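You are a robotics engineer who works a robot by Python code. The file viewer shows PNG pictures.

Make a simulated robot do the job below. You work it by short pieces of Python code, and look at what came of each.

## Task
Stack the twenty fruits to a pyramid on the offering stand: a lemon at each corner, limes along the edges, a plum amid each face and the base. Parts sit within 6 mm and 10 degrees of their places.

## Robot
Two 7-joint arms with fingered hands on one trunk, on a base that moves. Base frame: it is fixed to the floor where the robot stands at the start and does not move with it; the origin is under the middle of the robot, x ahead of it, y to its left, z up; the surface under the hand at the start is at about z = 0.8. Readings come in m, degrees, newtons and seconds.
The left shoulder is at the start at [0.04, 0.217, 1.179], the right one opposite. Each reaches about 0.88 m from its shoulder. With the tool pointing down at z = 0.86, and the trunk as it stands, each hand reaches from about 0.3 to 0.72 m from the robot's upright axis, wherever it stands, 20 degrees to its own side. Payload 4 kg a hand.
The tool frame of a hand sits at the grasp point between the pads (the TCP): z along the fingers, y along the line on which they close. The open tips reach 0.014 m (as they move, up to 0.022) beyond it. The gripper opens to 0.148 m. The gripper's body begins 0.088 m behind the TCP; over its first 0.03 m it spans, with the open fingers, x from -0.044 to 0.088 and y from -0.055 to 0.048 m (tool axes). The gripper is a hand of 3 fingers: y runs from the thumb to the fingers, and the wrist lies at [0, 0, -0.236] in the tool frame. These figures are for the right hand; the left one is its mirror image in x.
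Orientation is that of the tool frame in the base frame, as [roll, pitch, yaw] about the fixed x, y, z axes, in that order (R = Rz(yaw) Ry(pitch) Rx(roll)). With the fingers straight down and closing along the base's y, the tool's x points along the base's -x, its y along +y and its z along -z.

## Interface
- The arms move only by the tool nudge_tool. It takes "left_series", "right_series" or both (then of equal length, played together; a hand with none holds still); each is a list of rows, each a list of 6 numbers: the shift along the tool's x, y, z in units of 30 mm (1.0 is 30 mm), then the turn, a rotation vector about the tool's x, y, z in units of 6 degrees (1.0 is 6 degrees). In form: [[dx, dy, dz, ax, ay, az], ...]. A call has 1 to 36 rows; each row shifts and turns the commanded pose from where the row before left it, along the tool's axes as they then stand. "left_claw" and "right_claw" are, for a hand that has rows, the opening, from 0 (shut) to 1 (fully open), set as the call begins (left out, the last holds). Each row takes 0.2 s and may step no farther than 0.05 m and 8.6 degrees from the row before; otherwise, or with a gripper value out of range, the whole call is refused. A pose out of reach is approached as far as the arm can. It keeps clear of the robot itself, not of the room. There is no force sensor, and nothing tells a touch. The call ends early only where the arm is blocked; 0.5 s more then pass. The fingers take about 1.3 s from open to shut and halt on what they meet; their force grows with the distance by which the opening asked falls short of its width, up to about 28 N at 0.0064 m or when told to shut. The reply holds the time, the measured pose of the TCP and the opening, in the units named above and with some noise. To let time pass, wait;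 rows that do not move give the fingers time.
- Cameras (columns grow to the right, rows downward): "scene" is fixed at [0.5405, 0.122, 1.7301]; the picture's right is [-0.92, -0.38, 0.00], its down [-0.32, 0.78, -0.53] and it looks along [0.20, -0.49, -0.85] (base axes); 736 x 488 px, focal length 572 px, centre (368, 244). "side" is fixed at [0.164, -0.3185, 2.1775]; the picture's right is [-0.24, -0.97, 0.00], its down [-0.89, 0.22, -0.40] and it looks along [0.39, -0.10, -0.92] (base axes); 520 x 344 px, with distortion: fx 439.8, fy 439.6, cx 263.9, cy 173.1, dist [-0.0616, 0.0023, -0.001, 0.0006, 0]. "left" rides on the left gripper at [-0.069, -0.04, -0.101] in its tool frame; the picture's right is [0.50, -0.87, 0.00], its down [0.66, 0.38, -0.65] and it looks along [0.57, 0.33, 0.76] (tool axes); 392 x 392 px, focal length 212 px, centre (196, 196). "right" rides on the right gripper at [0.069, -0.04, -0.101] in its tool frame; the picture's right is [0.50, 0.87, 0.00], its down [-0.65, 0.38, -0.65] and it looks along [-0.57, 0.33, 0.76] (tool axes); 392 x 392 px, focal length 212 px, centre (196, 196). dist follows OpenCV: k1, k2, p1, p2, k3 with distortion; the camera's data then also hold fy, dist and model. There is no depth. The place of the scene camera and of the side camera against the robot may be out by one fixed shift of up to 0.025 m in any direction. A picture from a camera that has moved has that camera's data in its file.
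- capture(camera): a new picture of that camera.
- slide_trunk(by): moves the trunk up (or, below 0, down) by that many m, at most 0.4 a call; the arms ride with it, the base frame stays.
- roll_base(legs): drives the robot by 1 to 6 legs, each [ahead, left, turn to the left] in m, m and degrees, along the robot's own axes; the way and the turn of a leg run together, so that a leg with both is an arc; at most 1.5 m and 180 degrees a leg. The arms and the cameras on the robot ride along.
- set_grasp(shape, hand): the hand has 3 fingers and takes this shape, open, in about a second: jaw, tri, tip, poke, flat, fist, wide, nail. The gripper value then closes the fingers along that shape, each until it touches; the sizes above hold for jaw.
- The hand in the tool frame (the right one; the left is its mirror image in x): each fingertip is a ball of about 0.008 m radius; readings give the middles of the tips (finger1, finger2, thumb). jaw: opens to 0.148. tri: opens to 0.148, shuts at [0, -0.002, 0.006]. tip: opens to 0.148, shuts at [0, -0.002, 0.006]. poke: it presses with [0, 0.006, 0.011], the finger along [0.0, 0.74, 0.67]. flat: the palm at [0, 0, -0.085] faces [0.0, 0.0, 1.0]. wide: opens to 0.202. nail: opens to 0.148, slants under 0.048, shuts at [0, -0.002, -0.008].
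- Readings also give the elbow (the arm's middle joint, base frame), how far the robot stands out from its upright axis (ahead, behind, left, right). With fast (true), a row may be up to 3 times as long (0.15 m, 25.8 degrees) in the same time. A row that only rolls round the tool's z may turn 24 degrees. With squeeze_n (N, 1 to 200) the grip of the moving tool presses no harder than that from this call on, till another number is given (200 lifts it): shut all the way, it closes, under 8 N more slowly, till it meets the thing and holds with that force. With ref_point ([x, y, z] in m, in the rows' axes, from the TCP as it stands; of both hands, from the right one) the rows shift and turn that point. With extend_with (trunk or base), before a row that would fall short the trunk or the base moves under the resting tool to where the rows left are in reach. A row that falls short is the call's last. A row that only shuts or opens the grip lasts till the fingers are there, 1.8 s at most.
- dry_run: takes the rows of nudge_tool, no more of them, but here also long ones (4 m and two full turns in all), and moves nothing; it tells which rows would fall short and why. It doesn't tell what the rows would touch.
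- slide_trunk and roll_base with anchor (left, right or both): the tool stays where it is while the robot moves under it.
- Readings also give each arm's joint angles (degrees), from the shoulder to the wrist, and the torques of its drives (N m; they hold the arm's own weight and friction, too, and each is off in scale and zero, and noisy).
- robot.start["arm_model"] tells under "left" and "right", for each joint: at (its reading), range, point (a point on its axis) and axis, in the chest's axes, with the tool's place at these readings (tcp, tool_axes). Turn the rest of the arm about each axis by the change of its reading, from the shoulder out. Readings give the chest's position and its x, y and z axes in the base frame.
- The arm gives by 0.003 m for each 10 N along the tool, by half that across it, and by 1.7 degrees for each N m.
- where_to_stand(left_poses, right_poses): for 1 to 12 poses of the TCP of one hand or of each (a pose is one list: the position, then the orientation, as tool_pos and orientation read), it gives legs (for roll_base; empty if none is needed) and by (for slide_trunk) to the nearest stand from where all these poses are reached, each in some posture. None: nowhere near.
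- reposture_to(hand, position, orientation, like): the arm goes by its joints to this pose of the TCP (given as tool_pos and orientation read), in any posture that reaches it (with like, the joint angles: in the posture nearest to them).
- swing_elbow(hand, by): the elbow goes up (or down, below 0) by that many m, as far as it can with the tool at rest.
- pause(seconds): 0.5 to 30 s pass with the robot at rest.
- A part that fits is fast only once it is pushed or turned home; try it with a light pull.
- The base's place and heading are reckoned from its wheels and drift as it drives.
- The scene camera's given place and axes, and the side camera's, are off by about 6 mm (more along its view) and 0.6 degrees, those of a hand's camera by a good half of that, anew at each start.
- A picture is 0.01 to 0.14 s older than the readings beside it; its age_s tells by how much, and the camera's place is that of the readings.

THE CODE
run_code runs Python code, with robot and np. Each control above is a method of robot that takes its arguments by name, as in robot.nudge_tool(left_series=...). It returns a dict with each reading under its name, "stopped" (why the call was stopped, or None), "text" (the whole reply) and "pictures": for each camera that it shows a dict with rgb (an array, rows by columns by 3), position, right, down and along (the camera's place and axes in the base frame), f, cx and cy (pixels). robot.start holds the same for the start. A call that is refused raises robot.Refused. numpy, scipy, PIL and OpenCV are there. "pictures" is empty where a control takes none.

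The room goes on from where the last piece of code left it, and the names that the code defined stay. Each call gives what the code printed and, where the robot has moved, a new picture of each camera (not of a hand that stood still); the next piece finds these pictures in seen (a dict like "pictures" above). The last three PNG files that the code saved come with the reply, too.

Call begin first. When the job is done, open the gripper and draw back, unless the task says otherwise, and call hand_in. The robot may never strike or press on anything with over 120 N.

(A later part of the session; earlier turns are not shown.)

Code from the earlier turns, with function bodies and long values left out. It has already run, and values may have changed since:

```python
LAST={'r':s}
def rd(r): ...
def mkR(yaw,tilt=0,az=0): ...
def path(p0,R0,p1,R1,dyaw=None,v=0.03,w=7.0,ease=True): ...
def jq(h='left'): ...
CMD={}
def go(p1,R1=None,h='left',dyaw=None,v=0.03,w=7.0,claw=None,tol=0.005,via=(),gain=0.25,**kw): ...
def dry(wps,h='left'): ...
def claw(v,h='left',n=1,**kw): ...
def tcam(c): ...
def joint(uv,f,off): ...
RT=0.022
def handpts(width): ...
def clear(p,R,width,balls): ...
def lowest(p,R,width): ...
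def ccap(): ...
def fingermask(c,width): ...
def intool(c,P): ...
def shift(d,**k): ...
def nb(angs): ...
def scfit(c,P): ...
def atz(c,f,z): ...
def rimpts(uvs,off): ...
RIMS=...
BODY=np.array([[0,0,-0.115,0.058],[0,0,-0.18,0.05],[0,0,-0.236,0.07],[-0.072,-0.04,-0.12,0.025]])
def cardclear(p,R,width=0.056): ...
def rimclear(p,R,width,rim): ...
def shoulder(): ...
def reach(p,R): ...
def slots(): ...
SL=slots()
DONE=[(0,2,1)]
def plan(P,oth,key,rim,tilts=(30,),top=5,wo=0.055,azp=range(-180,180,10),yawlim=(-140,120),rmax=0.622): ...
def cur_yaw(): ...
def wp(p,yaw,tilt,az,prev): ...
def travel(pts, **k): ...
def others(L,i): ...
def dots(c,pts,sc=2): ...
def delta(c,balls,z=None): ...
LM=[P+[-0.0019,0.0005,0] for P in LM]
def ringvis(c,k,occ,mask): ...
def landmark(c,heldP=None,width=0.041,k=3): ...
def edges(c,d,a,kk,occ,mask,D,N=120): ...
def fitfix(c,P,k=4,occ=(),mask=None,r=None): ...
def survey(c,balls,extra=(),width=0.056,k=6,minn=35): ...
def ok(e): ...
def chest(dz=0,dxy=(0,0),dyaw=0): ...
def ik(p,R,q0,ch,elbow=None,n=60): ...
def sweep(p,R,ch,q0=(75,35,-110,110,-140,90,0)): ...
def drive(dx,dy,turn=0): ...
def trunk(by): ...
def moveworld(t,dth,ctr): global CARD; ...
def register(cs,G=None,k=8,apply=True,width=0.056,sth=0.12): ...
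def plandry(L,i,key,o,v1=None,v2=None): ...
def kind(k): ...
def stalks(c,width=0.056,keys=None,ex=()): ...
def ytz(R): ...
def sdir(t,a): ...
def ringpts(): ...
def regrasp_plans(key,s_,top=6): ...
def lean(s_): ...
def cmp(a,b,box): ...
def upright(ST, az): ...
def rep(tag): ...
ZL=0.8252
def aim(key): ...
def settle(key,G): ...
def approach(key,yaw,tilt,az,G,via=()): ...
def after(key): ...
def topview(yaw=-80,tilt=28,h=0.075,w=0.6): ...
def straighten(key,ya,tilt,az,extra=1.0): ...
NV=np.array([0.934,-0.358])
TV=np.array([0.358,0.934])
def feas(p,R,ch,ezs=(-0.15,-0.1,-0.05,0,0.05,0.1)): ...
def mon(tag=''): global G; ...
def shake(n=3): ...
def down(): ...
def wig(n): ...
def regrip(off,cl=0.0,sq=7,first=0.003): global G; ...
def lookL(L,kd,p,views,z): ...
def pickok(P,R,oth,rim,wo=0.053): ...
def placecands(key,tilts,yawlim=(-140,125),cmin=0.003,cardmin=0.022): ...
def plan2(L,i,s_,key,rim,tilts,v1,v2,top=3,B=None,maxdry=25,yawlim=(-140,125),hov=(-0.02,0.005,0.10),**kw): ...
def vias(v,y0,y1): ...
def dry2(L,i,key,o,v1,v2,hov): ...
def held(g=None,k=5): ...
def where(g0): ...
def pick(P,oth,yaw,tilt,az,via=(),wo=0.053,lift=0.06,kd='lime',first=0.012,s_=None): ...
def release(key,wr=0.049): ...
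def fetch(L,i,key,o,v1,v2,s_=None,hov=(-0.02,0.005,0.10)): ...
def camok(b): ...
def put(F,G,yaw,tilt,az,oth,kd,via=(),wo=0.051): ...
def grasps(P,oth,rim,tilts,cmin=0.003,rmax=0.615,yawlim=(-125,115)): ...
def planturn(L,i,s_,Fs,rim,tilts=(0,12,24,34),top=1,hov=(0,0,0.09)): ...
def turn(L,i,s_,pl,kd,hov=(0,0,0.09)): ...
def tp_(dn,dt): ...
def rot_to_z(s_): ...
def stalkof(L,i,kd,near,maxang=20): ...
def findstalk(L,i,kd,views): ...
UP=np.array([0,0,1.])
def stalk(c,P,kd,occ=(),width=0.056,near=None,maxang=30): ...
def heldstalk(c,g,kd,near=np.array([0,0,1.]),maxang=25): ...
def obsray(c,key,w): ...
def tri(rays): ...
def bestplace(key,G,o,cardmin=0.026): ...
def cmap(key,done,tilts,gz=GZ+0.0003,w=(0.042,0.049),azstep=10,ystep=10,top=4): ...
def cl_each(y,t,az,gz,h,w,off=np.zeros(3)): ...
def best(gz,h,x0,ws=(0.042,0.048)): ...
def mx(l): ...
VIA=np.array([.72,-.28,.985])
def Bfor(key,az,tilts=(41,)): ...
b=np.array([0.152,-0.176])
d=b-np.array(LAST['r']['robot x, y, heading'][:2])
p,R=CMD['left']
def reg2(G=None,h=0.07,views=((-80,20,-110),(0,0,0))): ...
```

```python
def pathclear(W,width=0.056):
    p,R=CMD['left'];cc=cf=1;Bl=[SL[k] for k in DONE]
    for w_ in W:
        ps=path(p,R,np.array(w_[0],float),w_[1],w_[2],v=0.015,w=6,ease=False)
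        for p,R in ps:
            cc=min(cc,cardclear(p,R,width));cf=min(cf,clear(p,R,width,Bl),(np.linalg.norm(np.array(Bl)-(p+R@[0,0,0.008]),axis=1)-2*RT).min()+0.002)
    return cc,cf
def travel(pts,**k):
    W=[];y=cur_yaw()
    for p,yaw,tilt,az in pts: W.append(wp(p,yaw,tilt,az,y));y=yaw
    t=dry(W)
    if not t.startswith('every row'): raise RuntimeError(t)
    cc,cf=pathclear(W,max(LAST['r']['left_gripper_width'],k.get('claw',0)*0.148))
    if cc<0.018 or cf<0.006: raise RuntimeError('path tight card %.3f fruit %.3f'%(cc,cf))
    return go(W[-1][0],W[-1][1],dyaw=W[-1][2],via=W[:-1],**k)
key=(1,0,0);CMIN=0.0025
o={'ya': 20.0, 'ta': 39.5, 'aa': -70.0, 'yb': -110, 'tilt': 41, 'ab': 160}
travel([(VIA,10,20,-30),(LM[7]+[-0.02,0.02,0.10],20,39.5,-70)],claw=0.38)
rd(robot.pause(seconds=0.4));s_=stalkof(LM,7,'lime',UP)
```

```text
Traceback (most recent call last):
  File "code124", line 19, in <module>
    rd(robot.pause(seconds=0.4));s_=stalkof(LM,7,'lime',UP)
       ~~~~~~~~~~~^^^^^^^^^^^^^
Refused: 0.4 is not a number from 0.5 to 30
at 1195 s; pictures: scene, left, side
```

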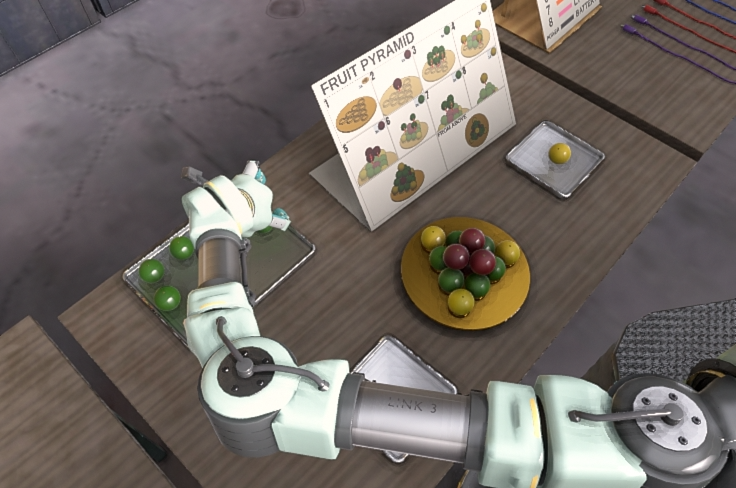

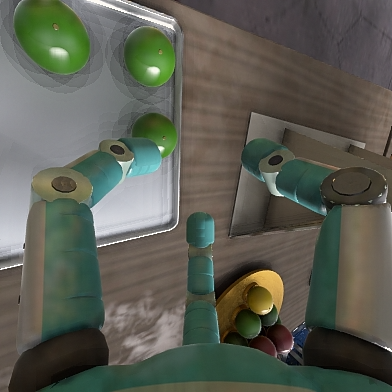

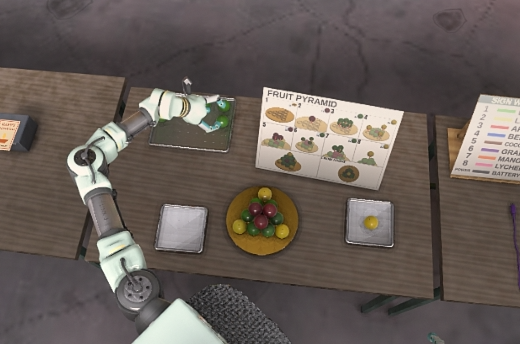

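```python
G=pick(LM[7],others(LM,7),20,39.5,-70,kd='lime',s_=UP);LM[7]=None
y,t,az,ln=bestplace(key,G,o);print(G,y,t,az,ln)
R=mkR(y,t,az);print(clear(SL[key]-R@G,R,0.045,[SL[k] for k in DONE]),cardclear(SL[key]-R@G,R))
```

```text
hover [0.4 3.4 0. ] 78
before close [ 0.6  0.2 -0.2] 0
held [-0.1 -0.6  5. ] 0.0427 [132.4 132.8] stalk (2.1, -65)
[-0.0002 -0.0007  0.0048] -110.0 41.0 160.0 2.0
0.0024755521849565455 0.028997716206839635
at 1204 s; pictures: scene, left, side, a.png
```

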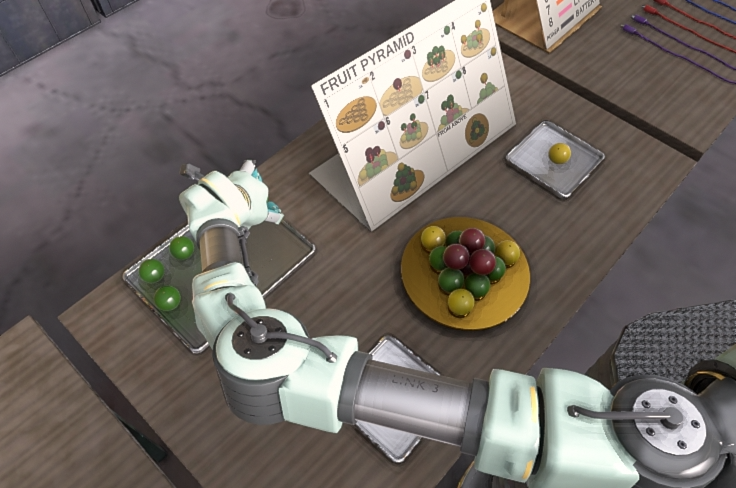

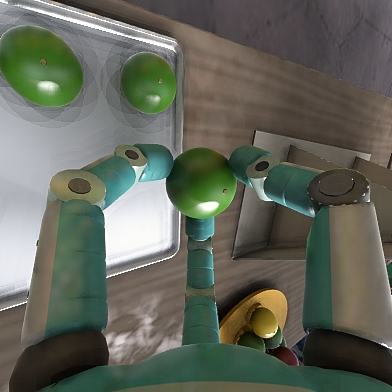

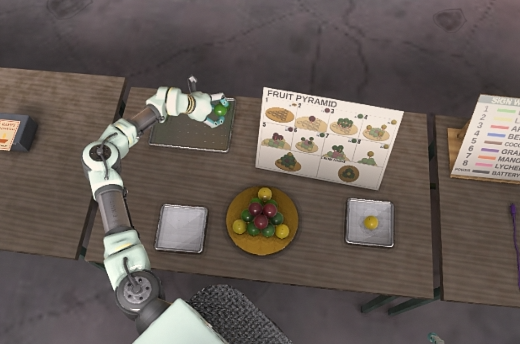

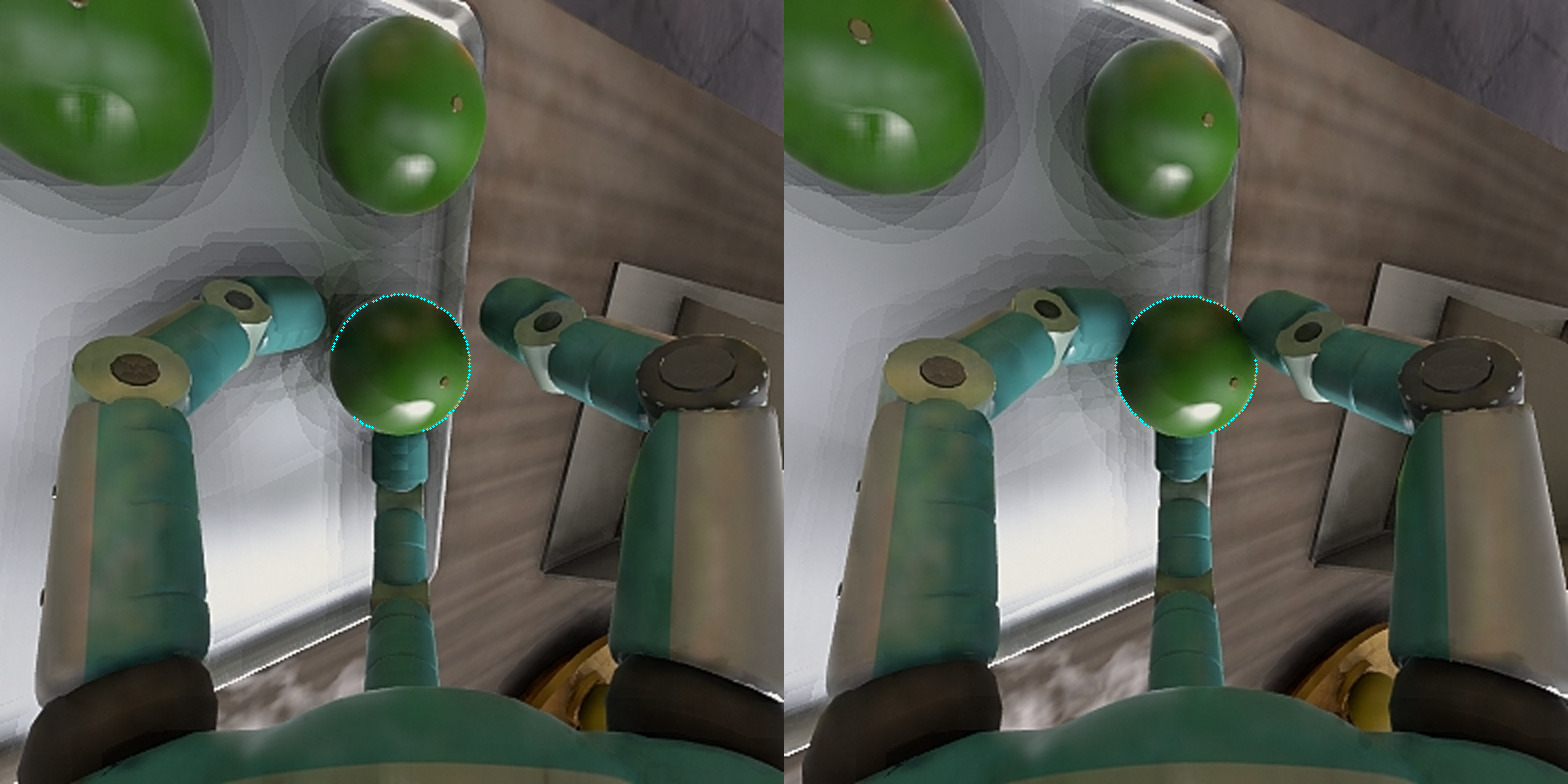

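```python
for t in (41,42,43,44):
    R=mkR(-110,t,160);p=SL[key]-R@G;print(t,{k:round(float(clear(p,R,0.045,[SL[k]]))*1000,1) for k in DONE if np.linalg.norm(SL[k]-SL[key])<0.05},round(cardclear(p,R),4),lean(R@LAST['st']))
CMIN=0.002
e=approach(key,-110,42,160,G,via=[(VIA+[0.04,0,0],-30,15,-60),(np.array([0.65,-0.37,0.99]),-90,20,170)]);print(ok(e))
```

```text
41 {(0, 1, 1): 4.4, (0, 1, 0): 4.2, (0, 0, 0): 7.3, (1, 1, 1): 2.6, (1, 1, 0): 2.5} 0.029 (0.5, 149)
42 {(0, 1, 1): 4.1, (0, 1, 0): 4.0, (0, 0, 0): 7.2, (1, 1, 1): 3.0, (1, 1, 0): 2.9} 0.0249 (0.5, -9)
43 {(0, 1, 1): 3.8, (0, 1, 0): 3.7, (0, 0, 0): 7.1, (1, 1, 1): 3.4, (1, 1, 0): 3.3} 0.0208 (1.5, -16)
44 {(0, 1, 1): 3.5, (0, 1, 0): 3.4, (0, 0, 0): 7.0, (1, 1, 1): 3.8, (1, 1, 0): 3.7} 0.0168 (2.5, -17)
clearance 2.9 card 0.025
high [-0.5 -0.6  5.3] [131.8 133.5] lm [0.1 0.7 0.2] 5
near [-0.  -0.7  0.7] lm [0.2 0.6 0. ] 4
 at [0.3 0.4 0.3] lm [-0.7 -0.2 -0.1] 3 g [-0.6 -0.5  5.3] stalk (1.6, 71)
True
at 1216 s; pictures: scene, left, side, a.png
```

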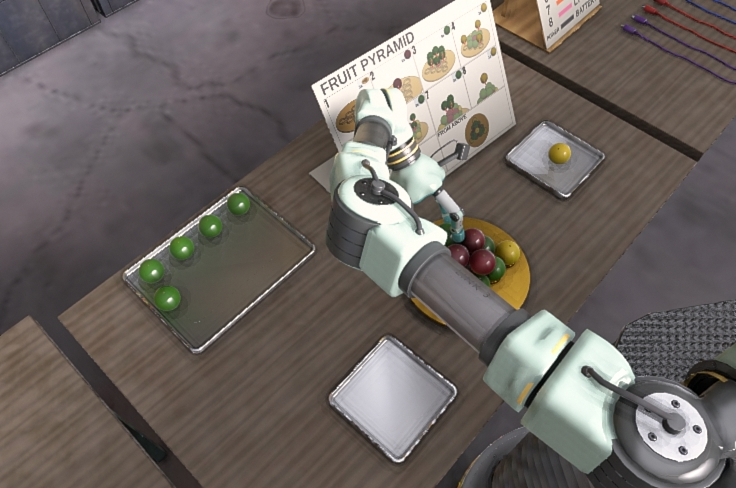

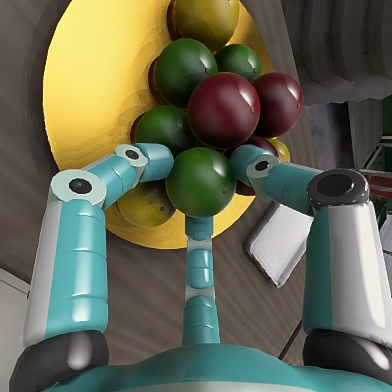

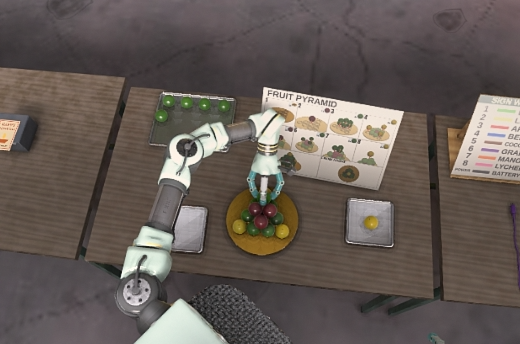

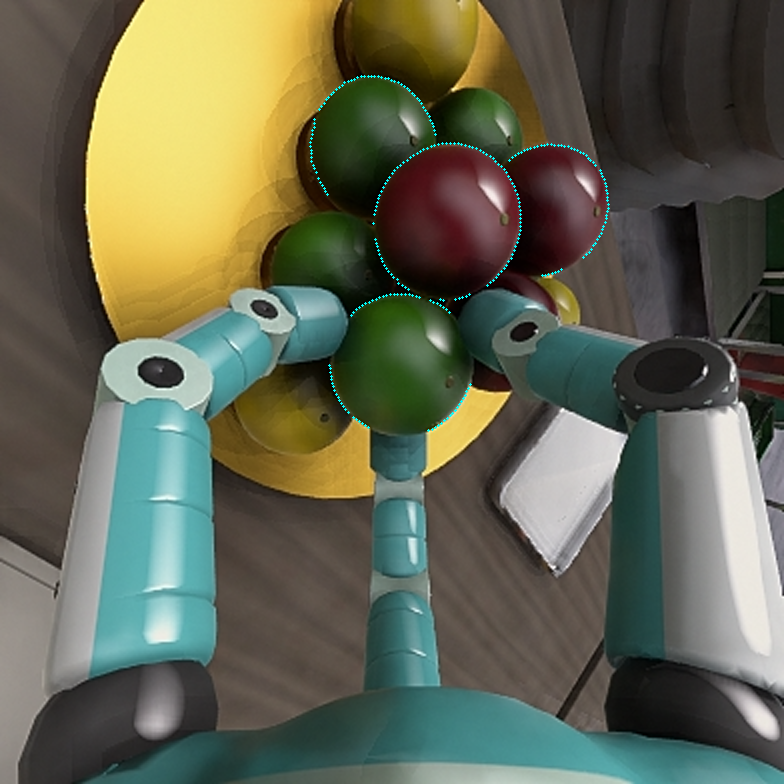

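```python
p,R=CMD['left'];print([round(cardclear(q,R),3) for q in (p,p-R[:,2]*0.02,p-R[:,2]*0.035+[0,0,0.035])])
release(key)
```

```text
[np.float64(0.026), np.float64(0.021), np.float64(0.034)]
released 0.049 [-0.2  0.4  0. ] [-0.  -0.2  0.8]
Traceback (most recent call last):
  File "code127", line 2, in <module>
    release(key)
    ~~~~~~~^^^^^
  File "code79", line 66, in release
    go(p+b*0.035+[0,0,0.035],v=0.015,claw=0.38)
    ~~^^^^^^^^^^^^^^^^^^^^^^^^^^^^^^^^^^^^^^^^^
  File "code11", line 29, in go
    resync(h); raise RuntimeError(r['text'])
               ^^^^^^^^^^^^^^^^^^^^^^^^^^^^^
RuntimeError: time: 1220.7
left_tool_pos: [0.6499, -0.4439, 0.9228]
left_orientation: [-138.3, 0.1, 70.6]
left_gripper_width: 0.0552
left_shape: jaw
left_fingertips: [[-0.0307, 0.0178, 0.006], [0.0306, 0.0179, 0.0064], [0.0006, -0.0359, 0.006]]
left_joint angles: [90.0, 36.8, -111.5, 54.4, -86.6, 122.2, -171.3]
left_joint torques: [15.31, -0.26, 5.69, -1.66, 0.49, 0.01, -0.21]
left_elbow: [0.6906, -0.2451, 1.1776]
left hand out of reach, approached as far as the arm can: row 4 (row 4: joint 7 at its end (1 is at the shoulder); short by 0.011 m and 1.0 degrees)
right_tool_pos: [0.0457, -0.6911, 1.0694]
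right_orientation: [179.8, -0.1, 122.8]
right_gripper_width: 0.1477
right_shape: jaw
right_fingertips: [[0.0708, 0.0411, 0.0063], [-0.0714, 0.041, 0.0051], [0.0006, -0.0816, 0.0061]]
right_joint angles: [-17.0, 133.1, 9.6, 119.6, -76.8, 72.7, 101.2]
right_joint torques: [10.58, 6.94, 4.98, -2.33, 0.19, 0.22, -0.15]
right_elbow: [-0.1748, -0.552, 1.4258]
left joints allow a turn about the tool's z of: [0.0, -350.0]
trunk travel left (down, up): [-0.357, 0.149]
robot x, y, heading: [0.1526, -0.1748, -57.2]
stands out: [0.681, 0.276, 0.485, 0.56]
chest position: [0.1557, -0.1795, 1.1888]
chest axes: [[0.5413, -0.8408, -0.0043], [0.8408, 0.5413, 0.0003], [0.0021, -0.0038, 1.0]]
at 1221 s; pictures: scene, left, side, a.png
```

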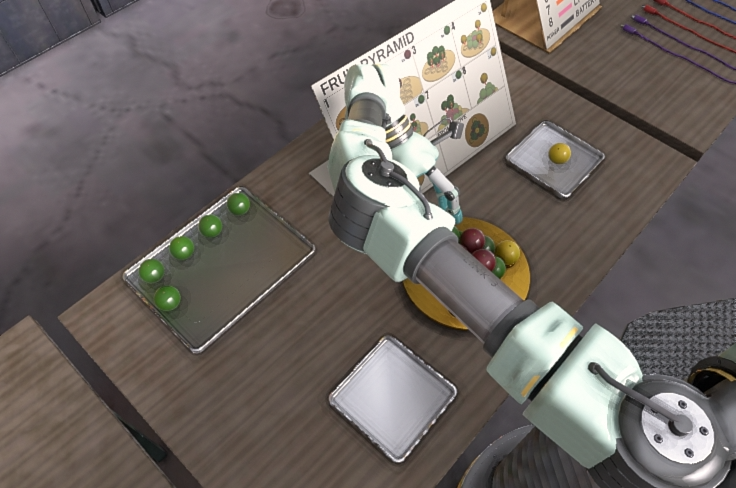

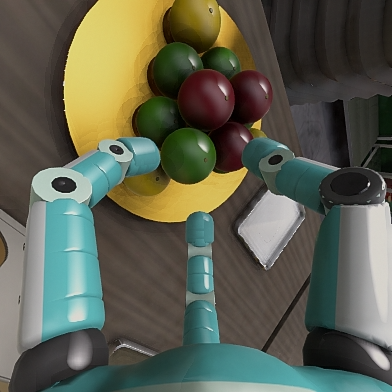

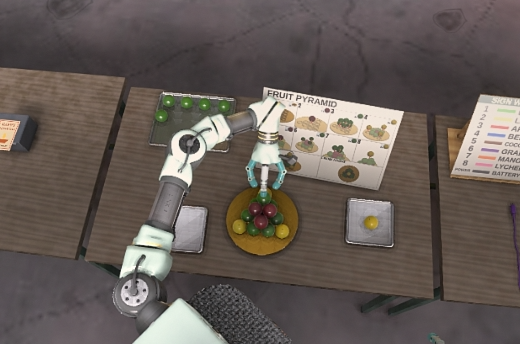

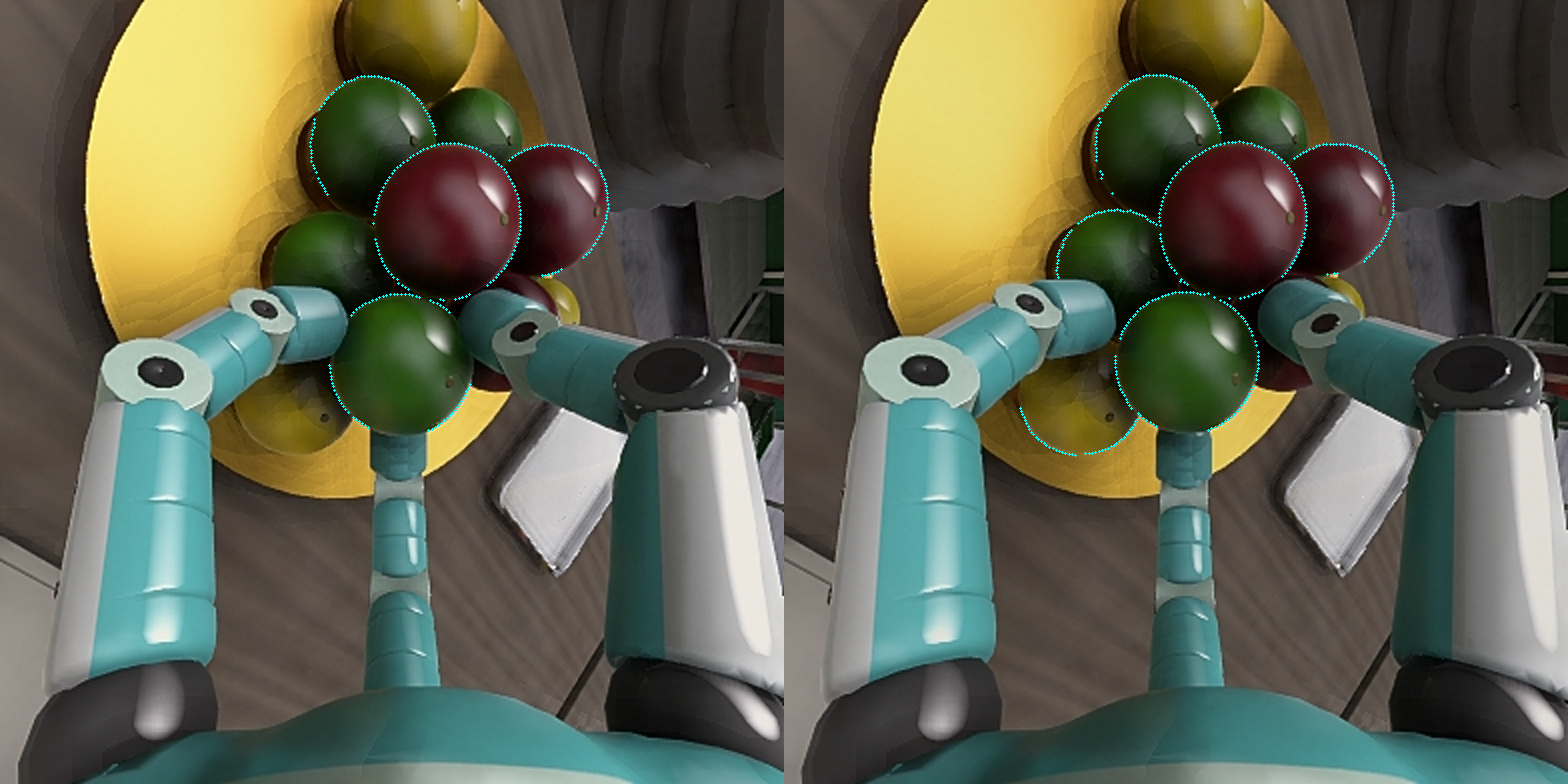

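```python
print(DONE[-1],cur_yaw())
travel([(np.array([0.645,-0.44,0.96]),-100,34,160),(np.array([0.63,-0.40,0.99]),-85,10,-150)])
c=topview(h=0.085,w=0.7,tilt=20)
key=(1,2,2);B=Bfor(key,40)
O=plan2(LM,4,UP,key,RIMS['lime'],None,[(VIA,20,0)],[(VIA,20,30)],top=3,B=[b for b in B if camok(b)],yawlim=(-135,150))
```

```text
(1, 0, 0) -109.41255698841822
pos {(0, 3, 1): [-0.4, 0.1], (0, 2, 0): [-0.4, 0.5], (0, 3, 2): [-0.3, -0.2], (0, 2, 2): [0.1, -0.3], (0, 3, 3): [0.6, 0.0], (0, 3, 0): [-0.7, -0.2], (1, 2, 1): [-0.3, -0.2], (1, 1, 1): [0.3, -0.1], (1, 1, 0): [-0.1, -0.0], (1, 0, 0): [0.0, 0.7]} lm [1.2 0.1 0.1]
stalks {(0, 3, 2): (1.6, -169, 0.025), (0, 2, 2): (2.9, 145, 0.024), (0, 3, 3): (2.1, -107, 0.101), (0, 3, 0): (3.0, 121, 0.078), (1, 2, 1): (2.7, 31, 0.045), (1, 1, 1): (2.7, 147, 0.051), (1, 1, 0): (0.6, 39, 0.045), (1, 0, 0): (1.8, 113, 0.033)}
[   0.0049 -110.       41.       40.        0.1831] False
[ 0.0049 10.     41.     40.      0.1831] True
[  0.0049 130.      41.      40.       0.1831] True
2 place 6 combos 0 failed 
   {'ya': -0.0, 'ta': 39.5, 'aa': 30.0, 'ca': 4.4, 'yb': 10, 'tilt': 41, 'ab': 40, 'cb': 4.9, 'card': 0.183}
   {'ya': 10.0, 'ta': 39.5, 'aa': 40.0, 'ca': 4.4, 'yb': 10, 'tilt': 41, 'ab': 40, 'cb': 4.9, 'card': 0.183}
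   {'ya': -10.0, 'ta': 39.5, 'aa': 20.0, 'ca': 4.4, 'yb': 10, 'tilt': 41, 'ab': 40, 'cb': 4.9, 'card': 0.183}
at 1226 s; pictures: scene, left, side, b.png
```

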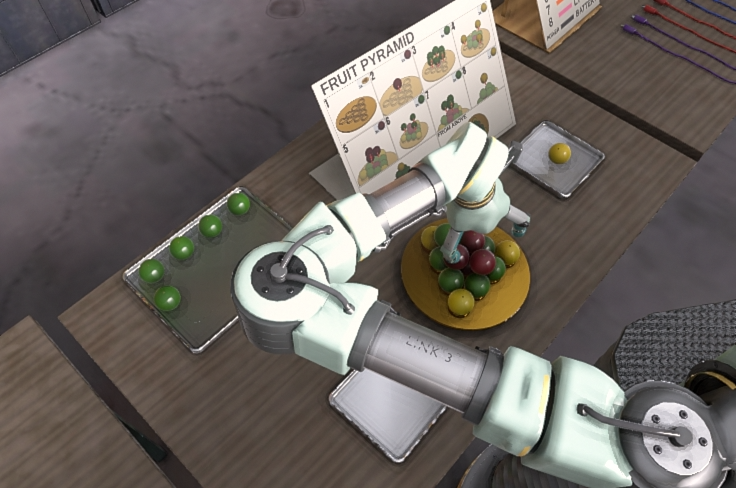

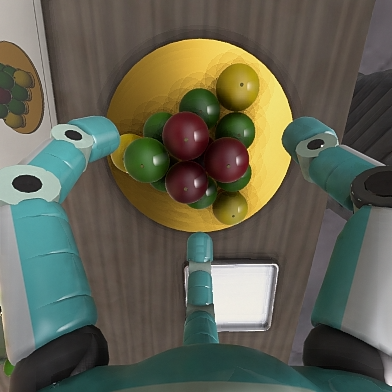

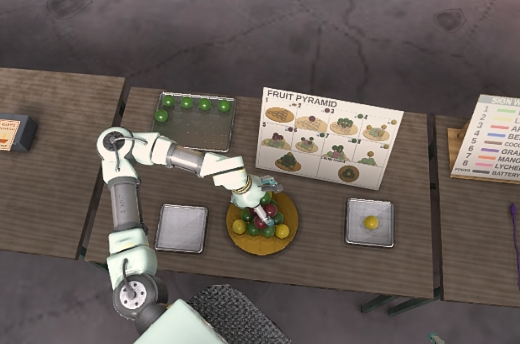

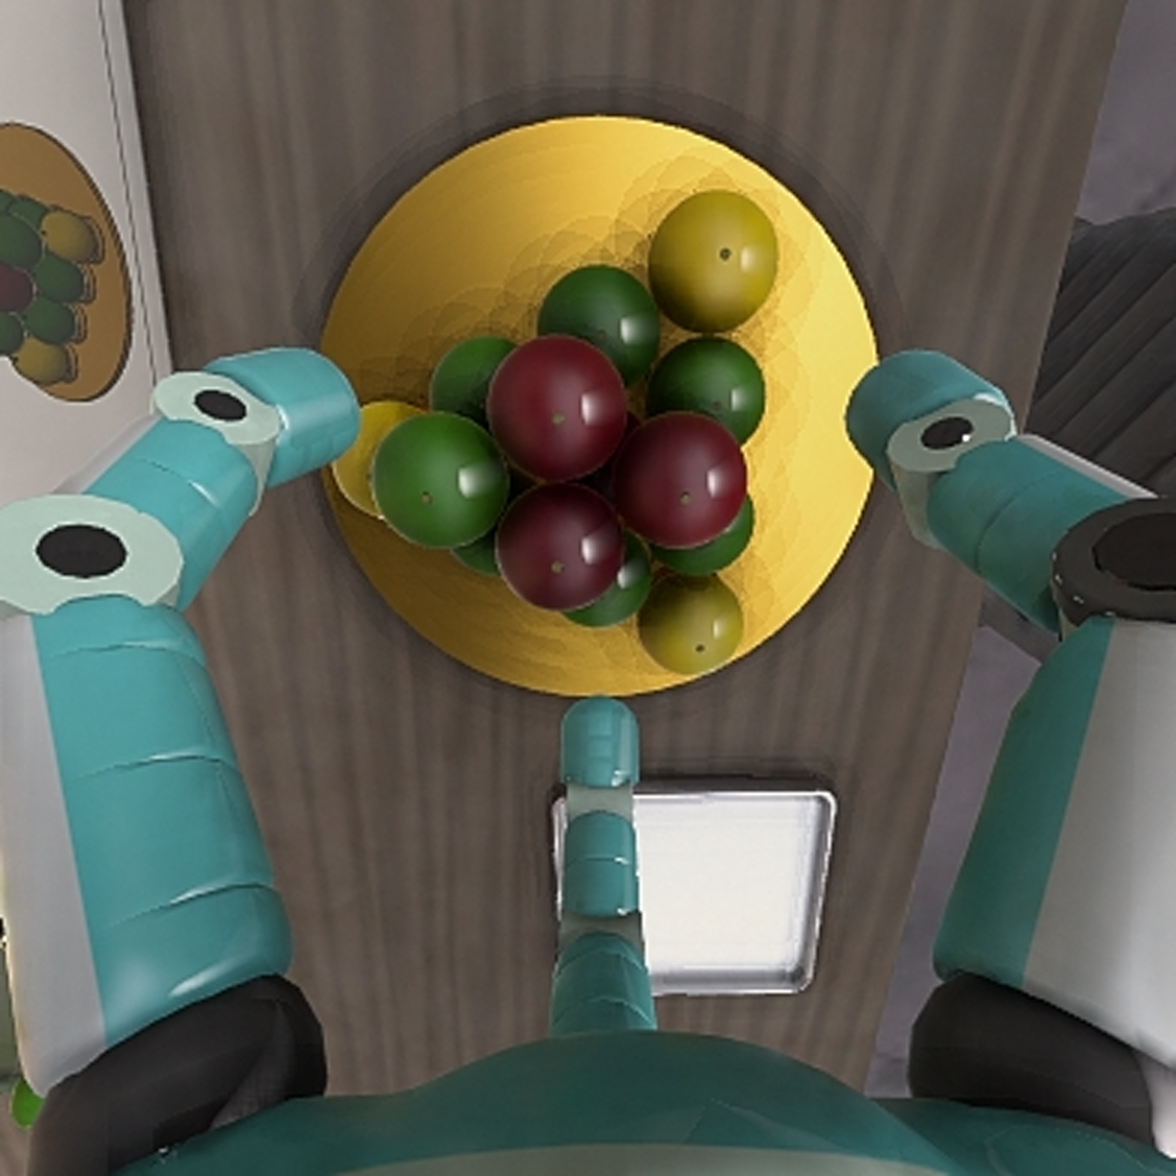

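```python
GZ=0.008
G,e=fetch(LM,4,key,O[0],[(VIA,20,0)],[(VIA,20,30),(np.array([0.58,-0.42,0.99]),35,40)],UP);print(ok(e))
```

```text
hover [-1.3  2.5  0. ] 88
before close [ 0.5 -0.8 -0.3] 0
held [-0.4  0.6  7.9] 0.041 [135.  135.3] stalk (4.4, 60)
place with 10.0 45.0 40.0 lean 2.2
clearance 6.2 card 0.182
high [-0.7  0.1  8.6] [134.4 136.3] lm [-0.5  0.6 -0.3] 6
near [-0.3 -1.8  1.6] lm [-0.2  0.8  0.4] 5
 at [-0.6 -0.8  2.2] lm [-0.4  1.4  0.3] 6 g [-0.7  0.1  8.4] stalk (3.1, 149)
 at [-0.7  0.5  0.9] lm [0.8 0.3 0.1] 6 g [-0.7  0.   8.3] stalk (2.6, 146)
 at [-0.4  0.5  0.7] lm [0.9 0.2 0. ] 6 g [-0.7  0.1  8.4] stalk (2.6, 146)
 at [ 0.2 -0.3 -0.1] lm [-0.4  0.8  0.4] 5 g [-0.8  0.2  8.3] stalk (2.6, 146)
True
at 1256 s; pictures: scene, left, side, a.png, b.png
```

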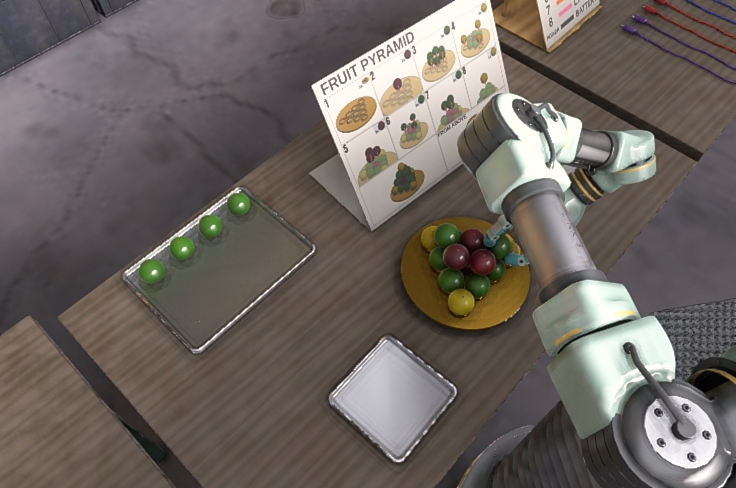

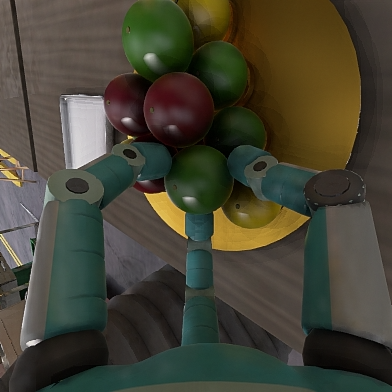

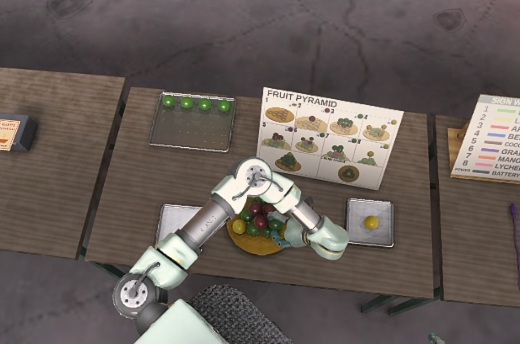

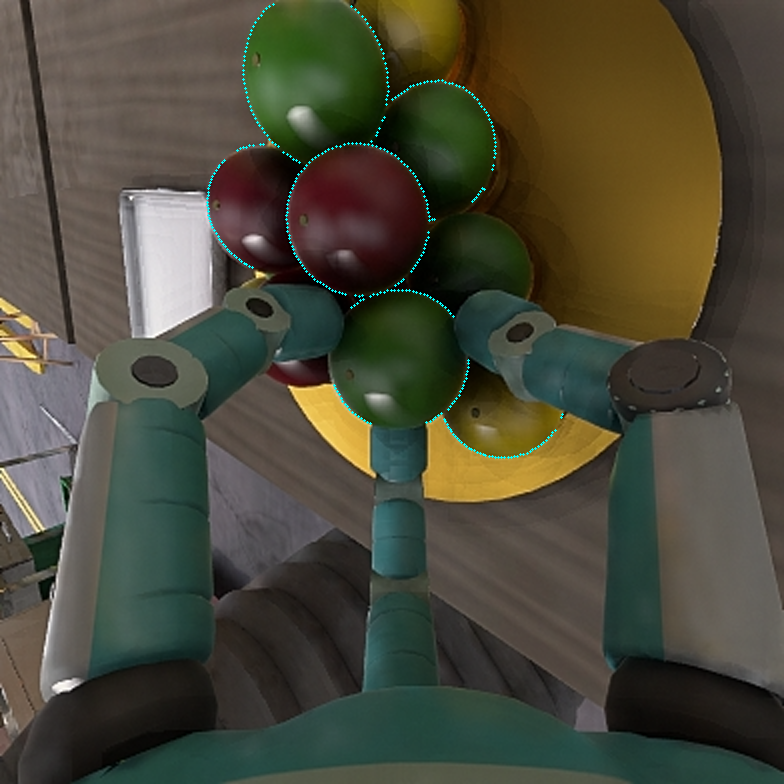

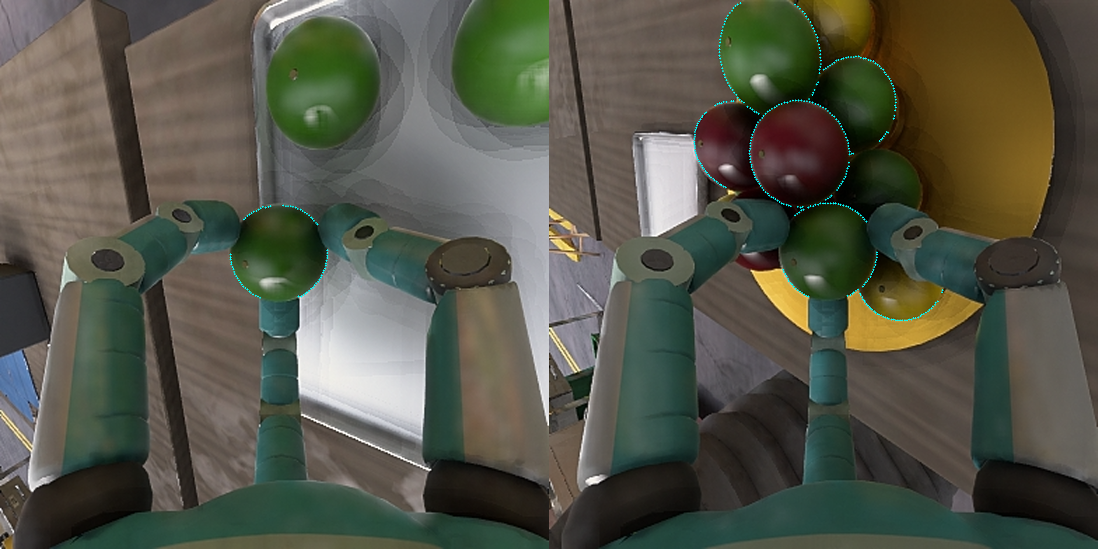

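```python
release(key);print(LAST['r']['left_elbow'])
key=(1,2,0);B=Bfor(key,-80,(42,))
b0=np.array(LAST['r']['robot x, y, heading'][:2]);g=np.array([0,0,GZ])
R=mkR(10,42,-80);p=SL[key]-R@g
for n_,t_ in [(0.205,-0.11),(0.15,-0.11),(0.10,-0.11),(0.05,-0.11),(0.15,-0.2),(0.10,-0.2),(0.15,-0.29),(0.12,-0.29)]:
    b=n_*np.array(NV[:2])+t_*np.array(TV[:2]);print(n_,t_,np.round(b,3),[(dz,mx(feas(p,R,chest(dz,b-b0))),mx(feas(p+[0,0.02,0.06],R,chest(dz,b-b0)))) for dz in (0,0.07,0.14)])
for i in range(4):
    P=LM[i];row=[]
    for az in range(-60,31,5):
        R=mkR(az+90,40,az);ca=pickok(P,R,others(LM,i),RIMS['lime']);rc=reach(P-R@g,R)
        if ca>0.001: row.append((az,round(float(ca)*1000,1),round(float(rc),3)))
    print(i,row)
```

```text
released 0.0501 [ 0.2 -0.8  0. ] [ 0.2 -1.1  0.3]
after {(0, 1, 1): [0.3, -0.3], (0, 2, 2): [-0.1, -1.1], (0, 0, 0): [0.0, 0.1], (1, 2, 1): [-0.5, -0.1], (1, 1, 1): [0.0, 0.0], (1, 1, 0): [-0.6, -0.8], (1, 0, 0): [-0.0, 0.4], (1, 2, 2): [0.2, -0.1]}
[0.5604, -0.3911, 1.2397]
[   0.0057 -110.       42.      -80.        0.1983] True
[  0.0057  10.      42.     -80.       0.1983] True
[  0.0057 130.      42.     -80.       0.1983] False
0.205 -0.11 [ 0.152 -0.176] [(0, -6, -10), (0.07, -17, -7), (0.14, -31, -18)]
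0.15 -0.11 [ 0.101 -0.156] [(0, 5, 0), (0.07, -3, 5), (0.14, -15, -3)]
0.1 -0.11 [ 0.054 -0.139] [(0, 14, 10), (0.07, 9, 15), (0.14, 0, 9)]
0.05 -0.11 [ 0.007 -0.121] [(0, 25, 21), (0.07, 20, 25), (0.14, 15, 21)]
0.15 -0.2 [ 0.068 -0.241] [(0, 6, 2), (0.07, 14, 7), (0.14, 4, 15)]
0.1 -0.2 [ 0.022 -0.223] [(0, 16, 12), (0.07, 23, 16), (0.14, 19, 24)]
0.15 -0.29 [ 0.036 -0.325] [(0, 12, 9), (0.07, 15, 14), (0.14, 19, 13)]
0.12 -0.29 [ 0.008 -0.314] [(0, 18, 14), (0.07, 20, 19), (0.14, 24, 17)]
0 [(-15, 1.8, 0.615)]
1 [(-25, 3.0, 0.607), (-20, 4.6, 0.605), (-15, 2.9, 0.603)]
2 [(-25, 2.6, 0.6), (-20, 4.6, 0.599), (-15, 4.6, 0.599), (-10, 2.1, 0.601)]
3 []
at 1261 s; pictures: scene, left, side, a.png
```

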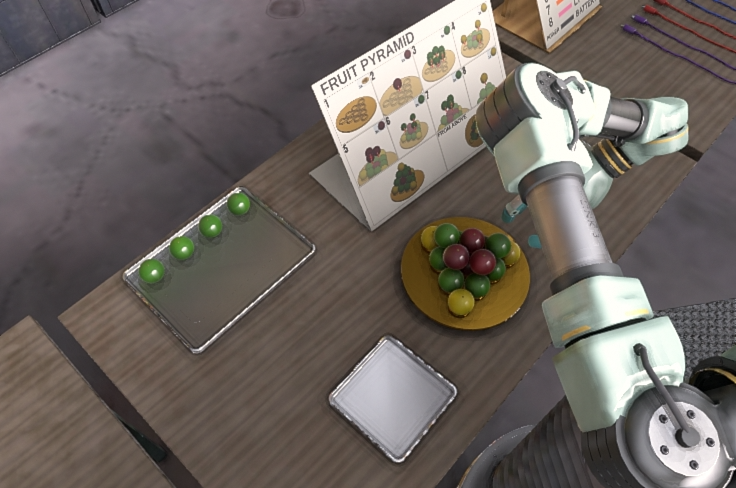

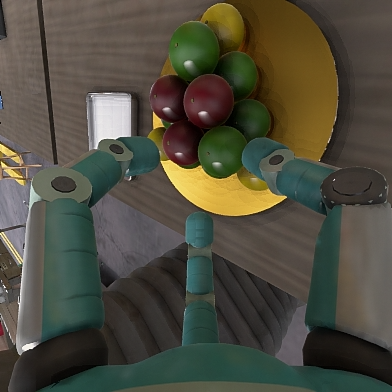

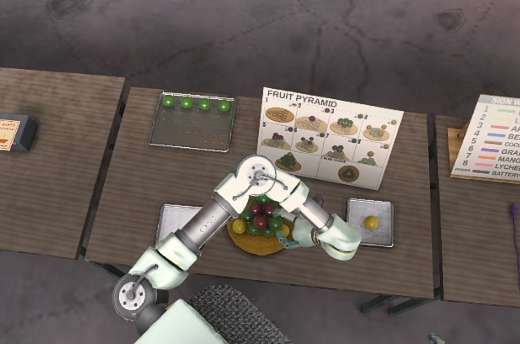

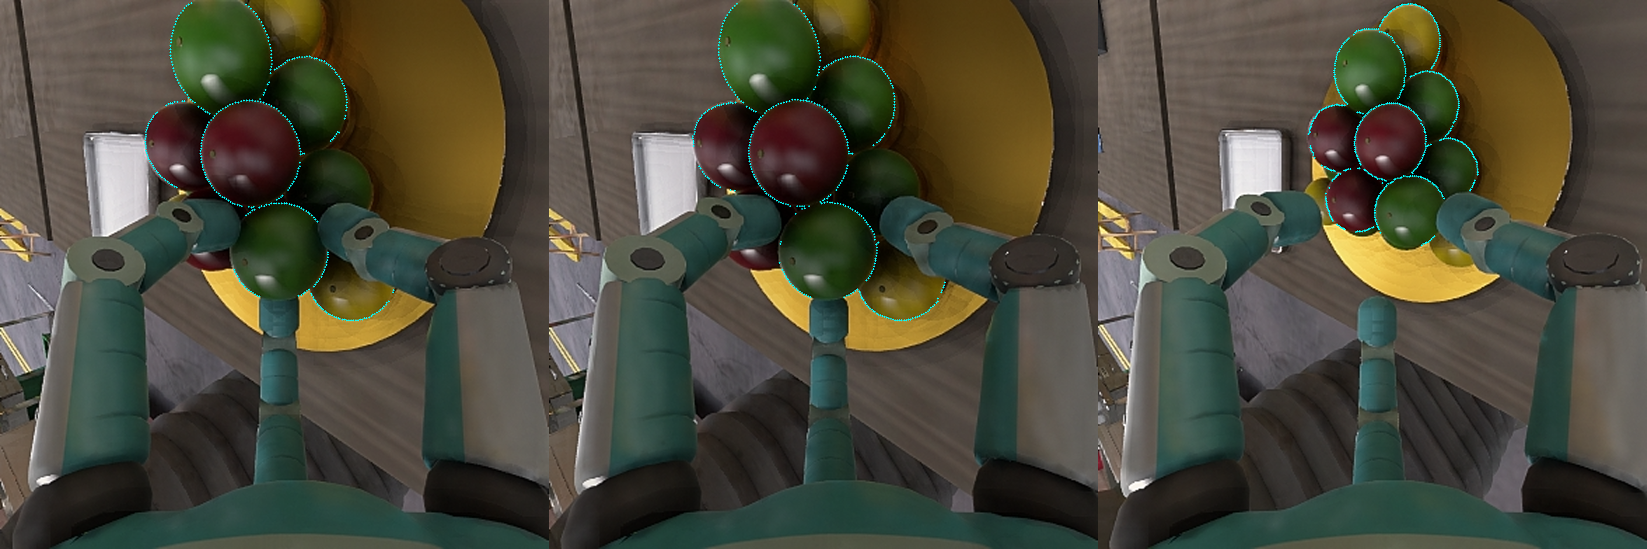

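```python
travel([(np.array([0.56,-0.44,0.995]),10,35,40),(VIA,10,20,0)],claw=0.38)
L4=LM[:4];print(L4)
S=lookL(L4,'lime',np.array([1.03,-0.28,0.915]),[(10,38,-20),(70,38,-20)],ZL);LM[:4]=L4
```

```text
[array([ 1.0935, -0.1985,  0.8252]), array([ 1.0707, -0.2605,  0.8252]), array([ 1.0483, -0.3226,  0.8252]), array([ 1.0246, -0.3888,  0.8252])]
0 [ 1.0938 -0.1963  0.8252] [((80.4, -85), 0.025), ((1.4, -75), 0.036)]
1 [ 1.0707 -0.2587  0.8252] [((2.0, -18), 0.037), ((1.4, 11), 0.036)]
2 [ 1.048  -0.3212  0.8252] [((2.4, -8), 0.04), ((1.7, 19), 0.032)]
3 [ 1.0261 -0.3883  0.8252] [((3.2, 33), 0.027)]
at 1273 s; pictures: scene, left, side, a.png
```

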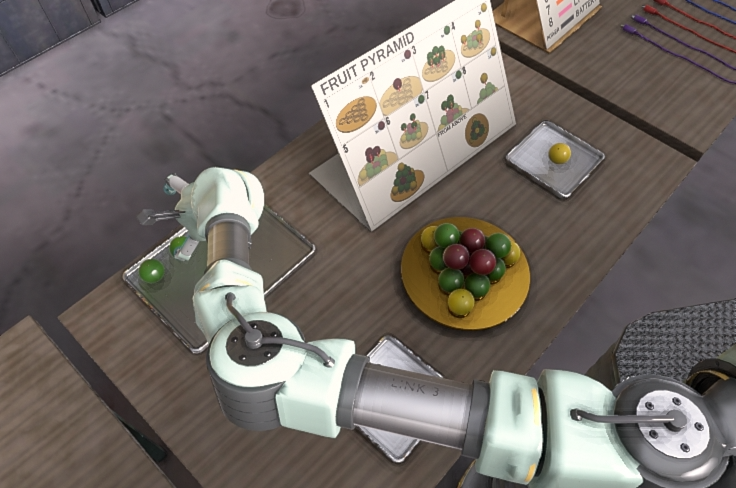

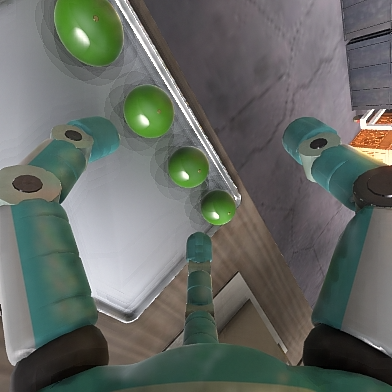

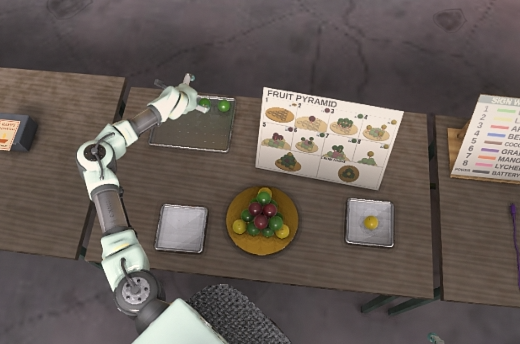

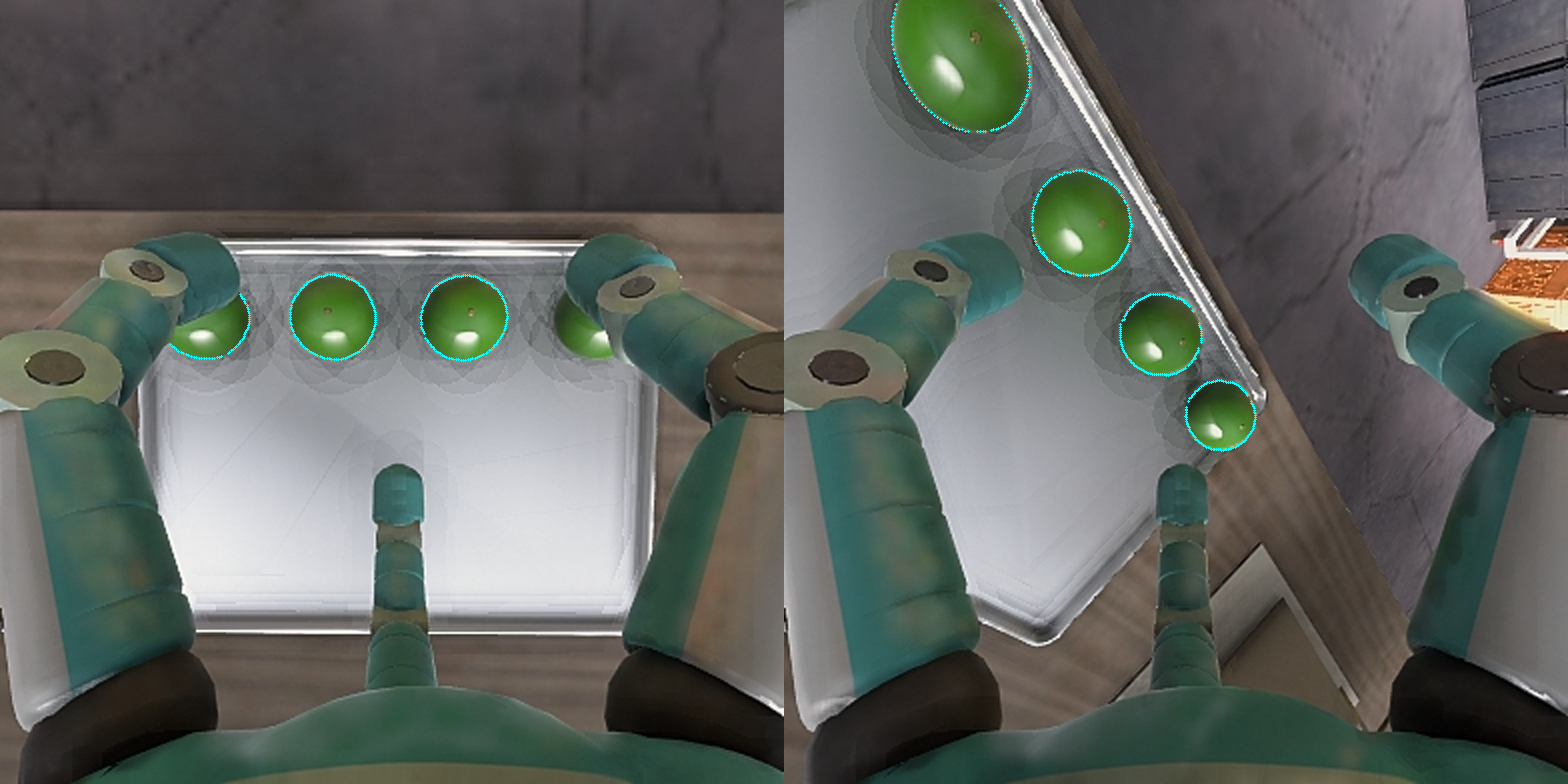

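```python
for az in (-22,-20,-18,-16): 
    R=mkR(az+90,39,az);print(az,round(clear(LM[2]-R@g,R,0.053,others(LM,2))*1000,1),round(pickok(LM[2],R,others(LM,2),RIMS['lime'])*1000,1))
G=pick(LM[2],others(LM,2),72,39,-18,via=[(LM[2]+[-0.02,0.005,0.09],72,39,-18)],kd='lime',s_=S[2]);LM[2]=None
travel([(np.array([0.80,-0.29,0.96]),30,25,-50)]);c,f,g2=held(G);print(g2,jq())
```

```text
-22 5.4 4.9
-20 6.8 4.9
-18 8.2 4.9
-16 8.5 4.9
hover [0.6 0.2 0. ] 67
before close [-0.4 -0.3  0.5] 2
held [ 0.  -0.4  8.1] 0.042 [135.5 134.8] stalk (1.2, -84)
[-0.0004 -0.0005  0.0075] [97.2, 87.3, -99.9, 116.8, -129.5, 79.9, 7.6]
at 1287 s; pictures: scene, left, side, a.png
```

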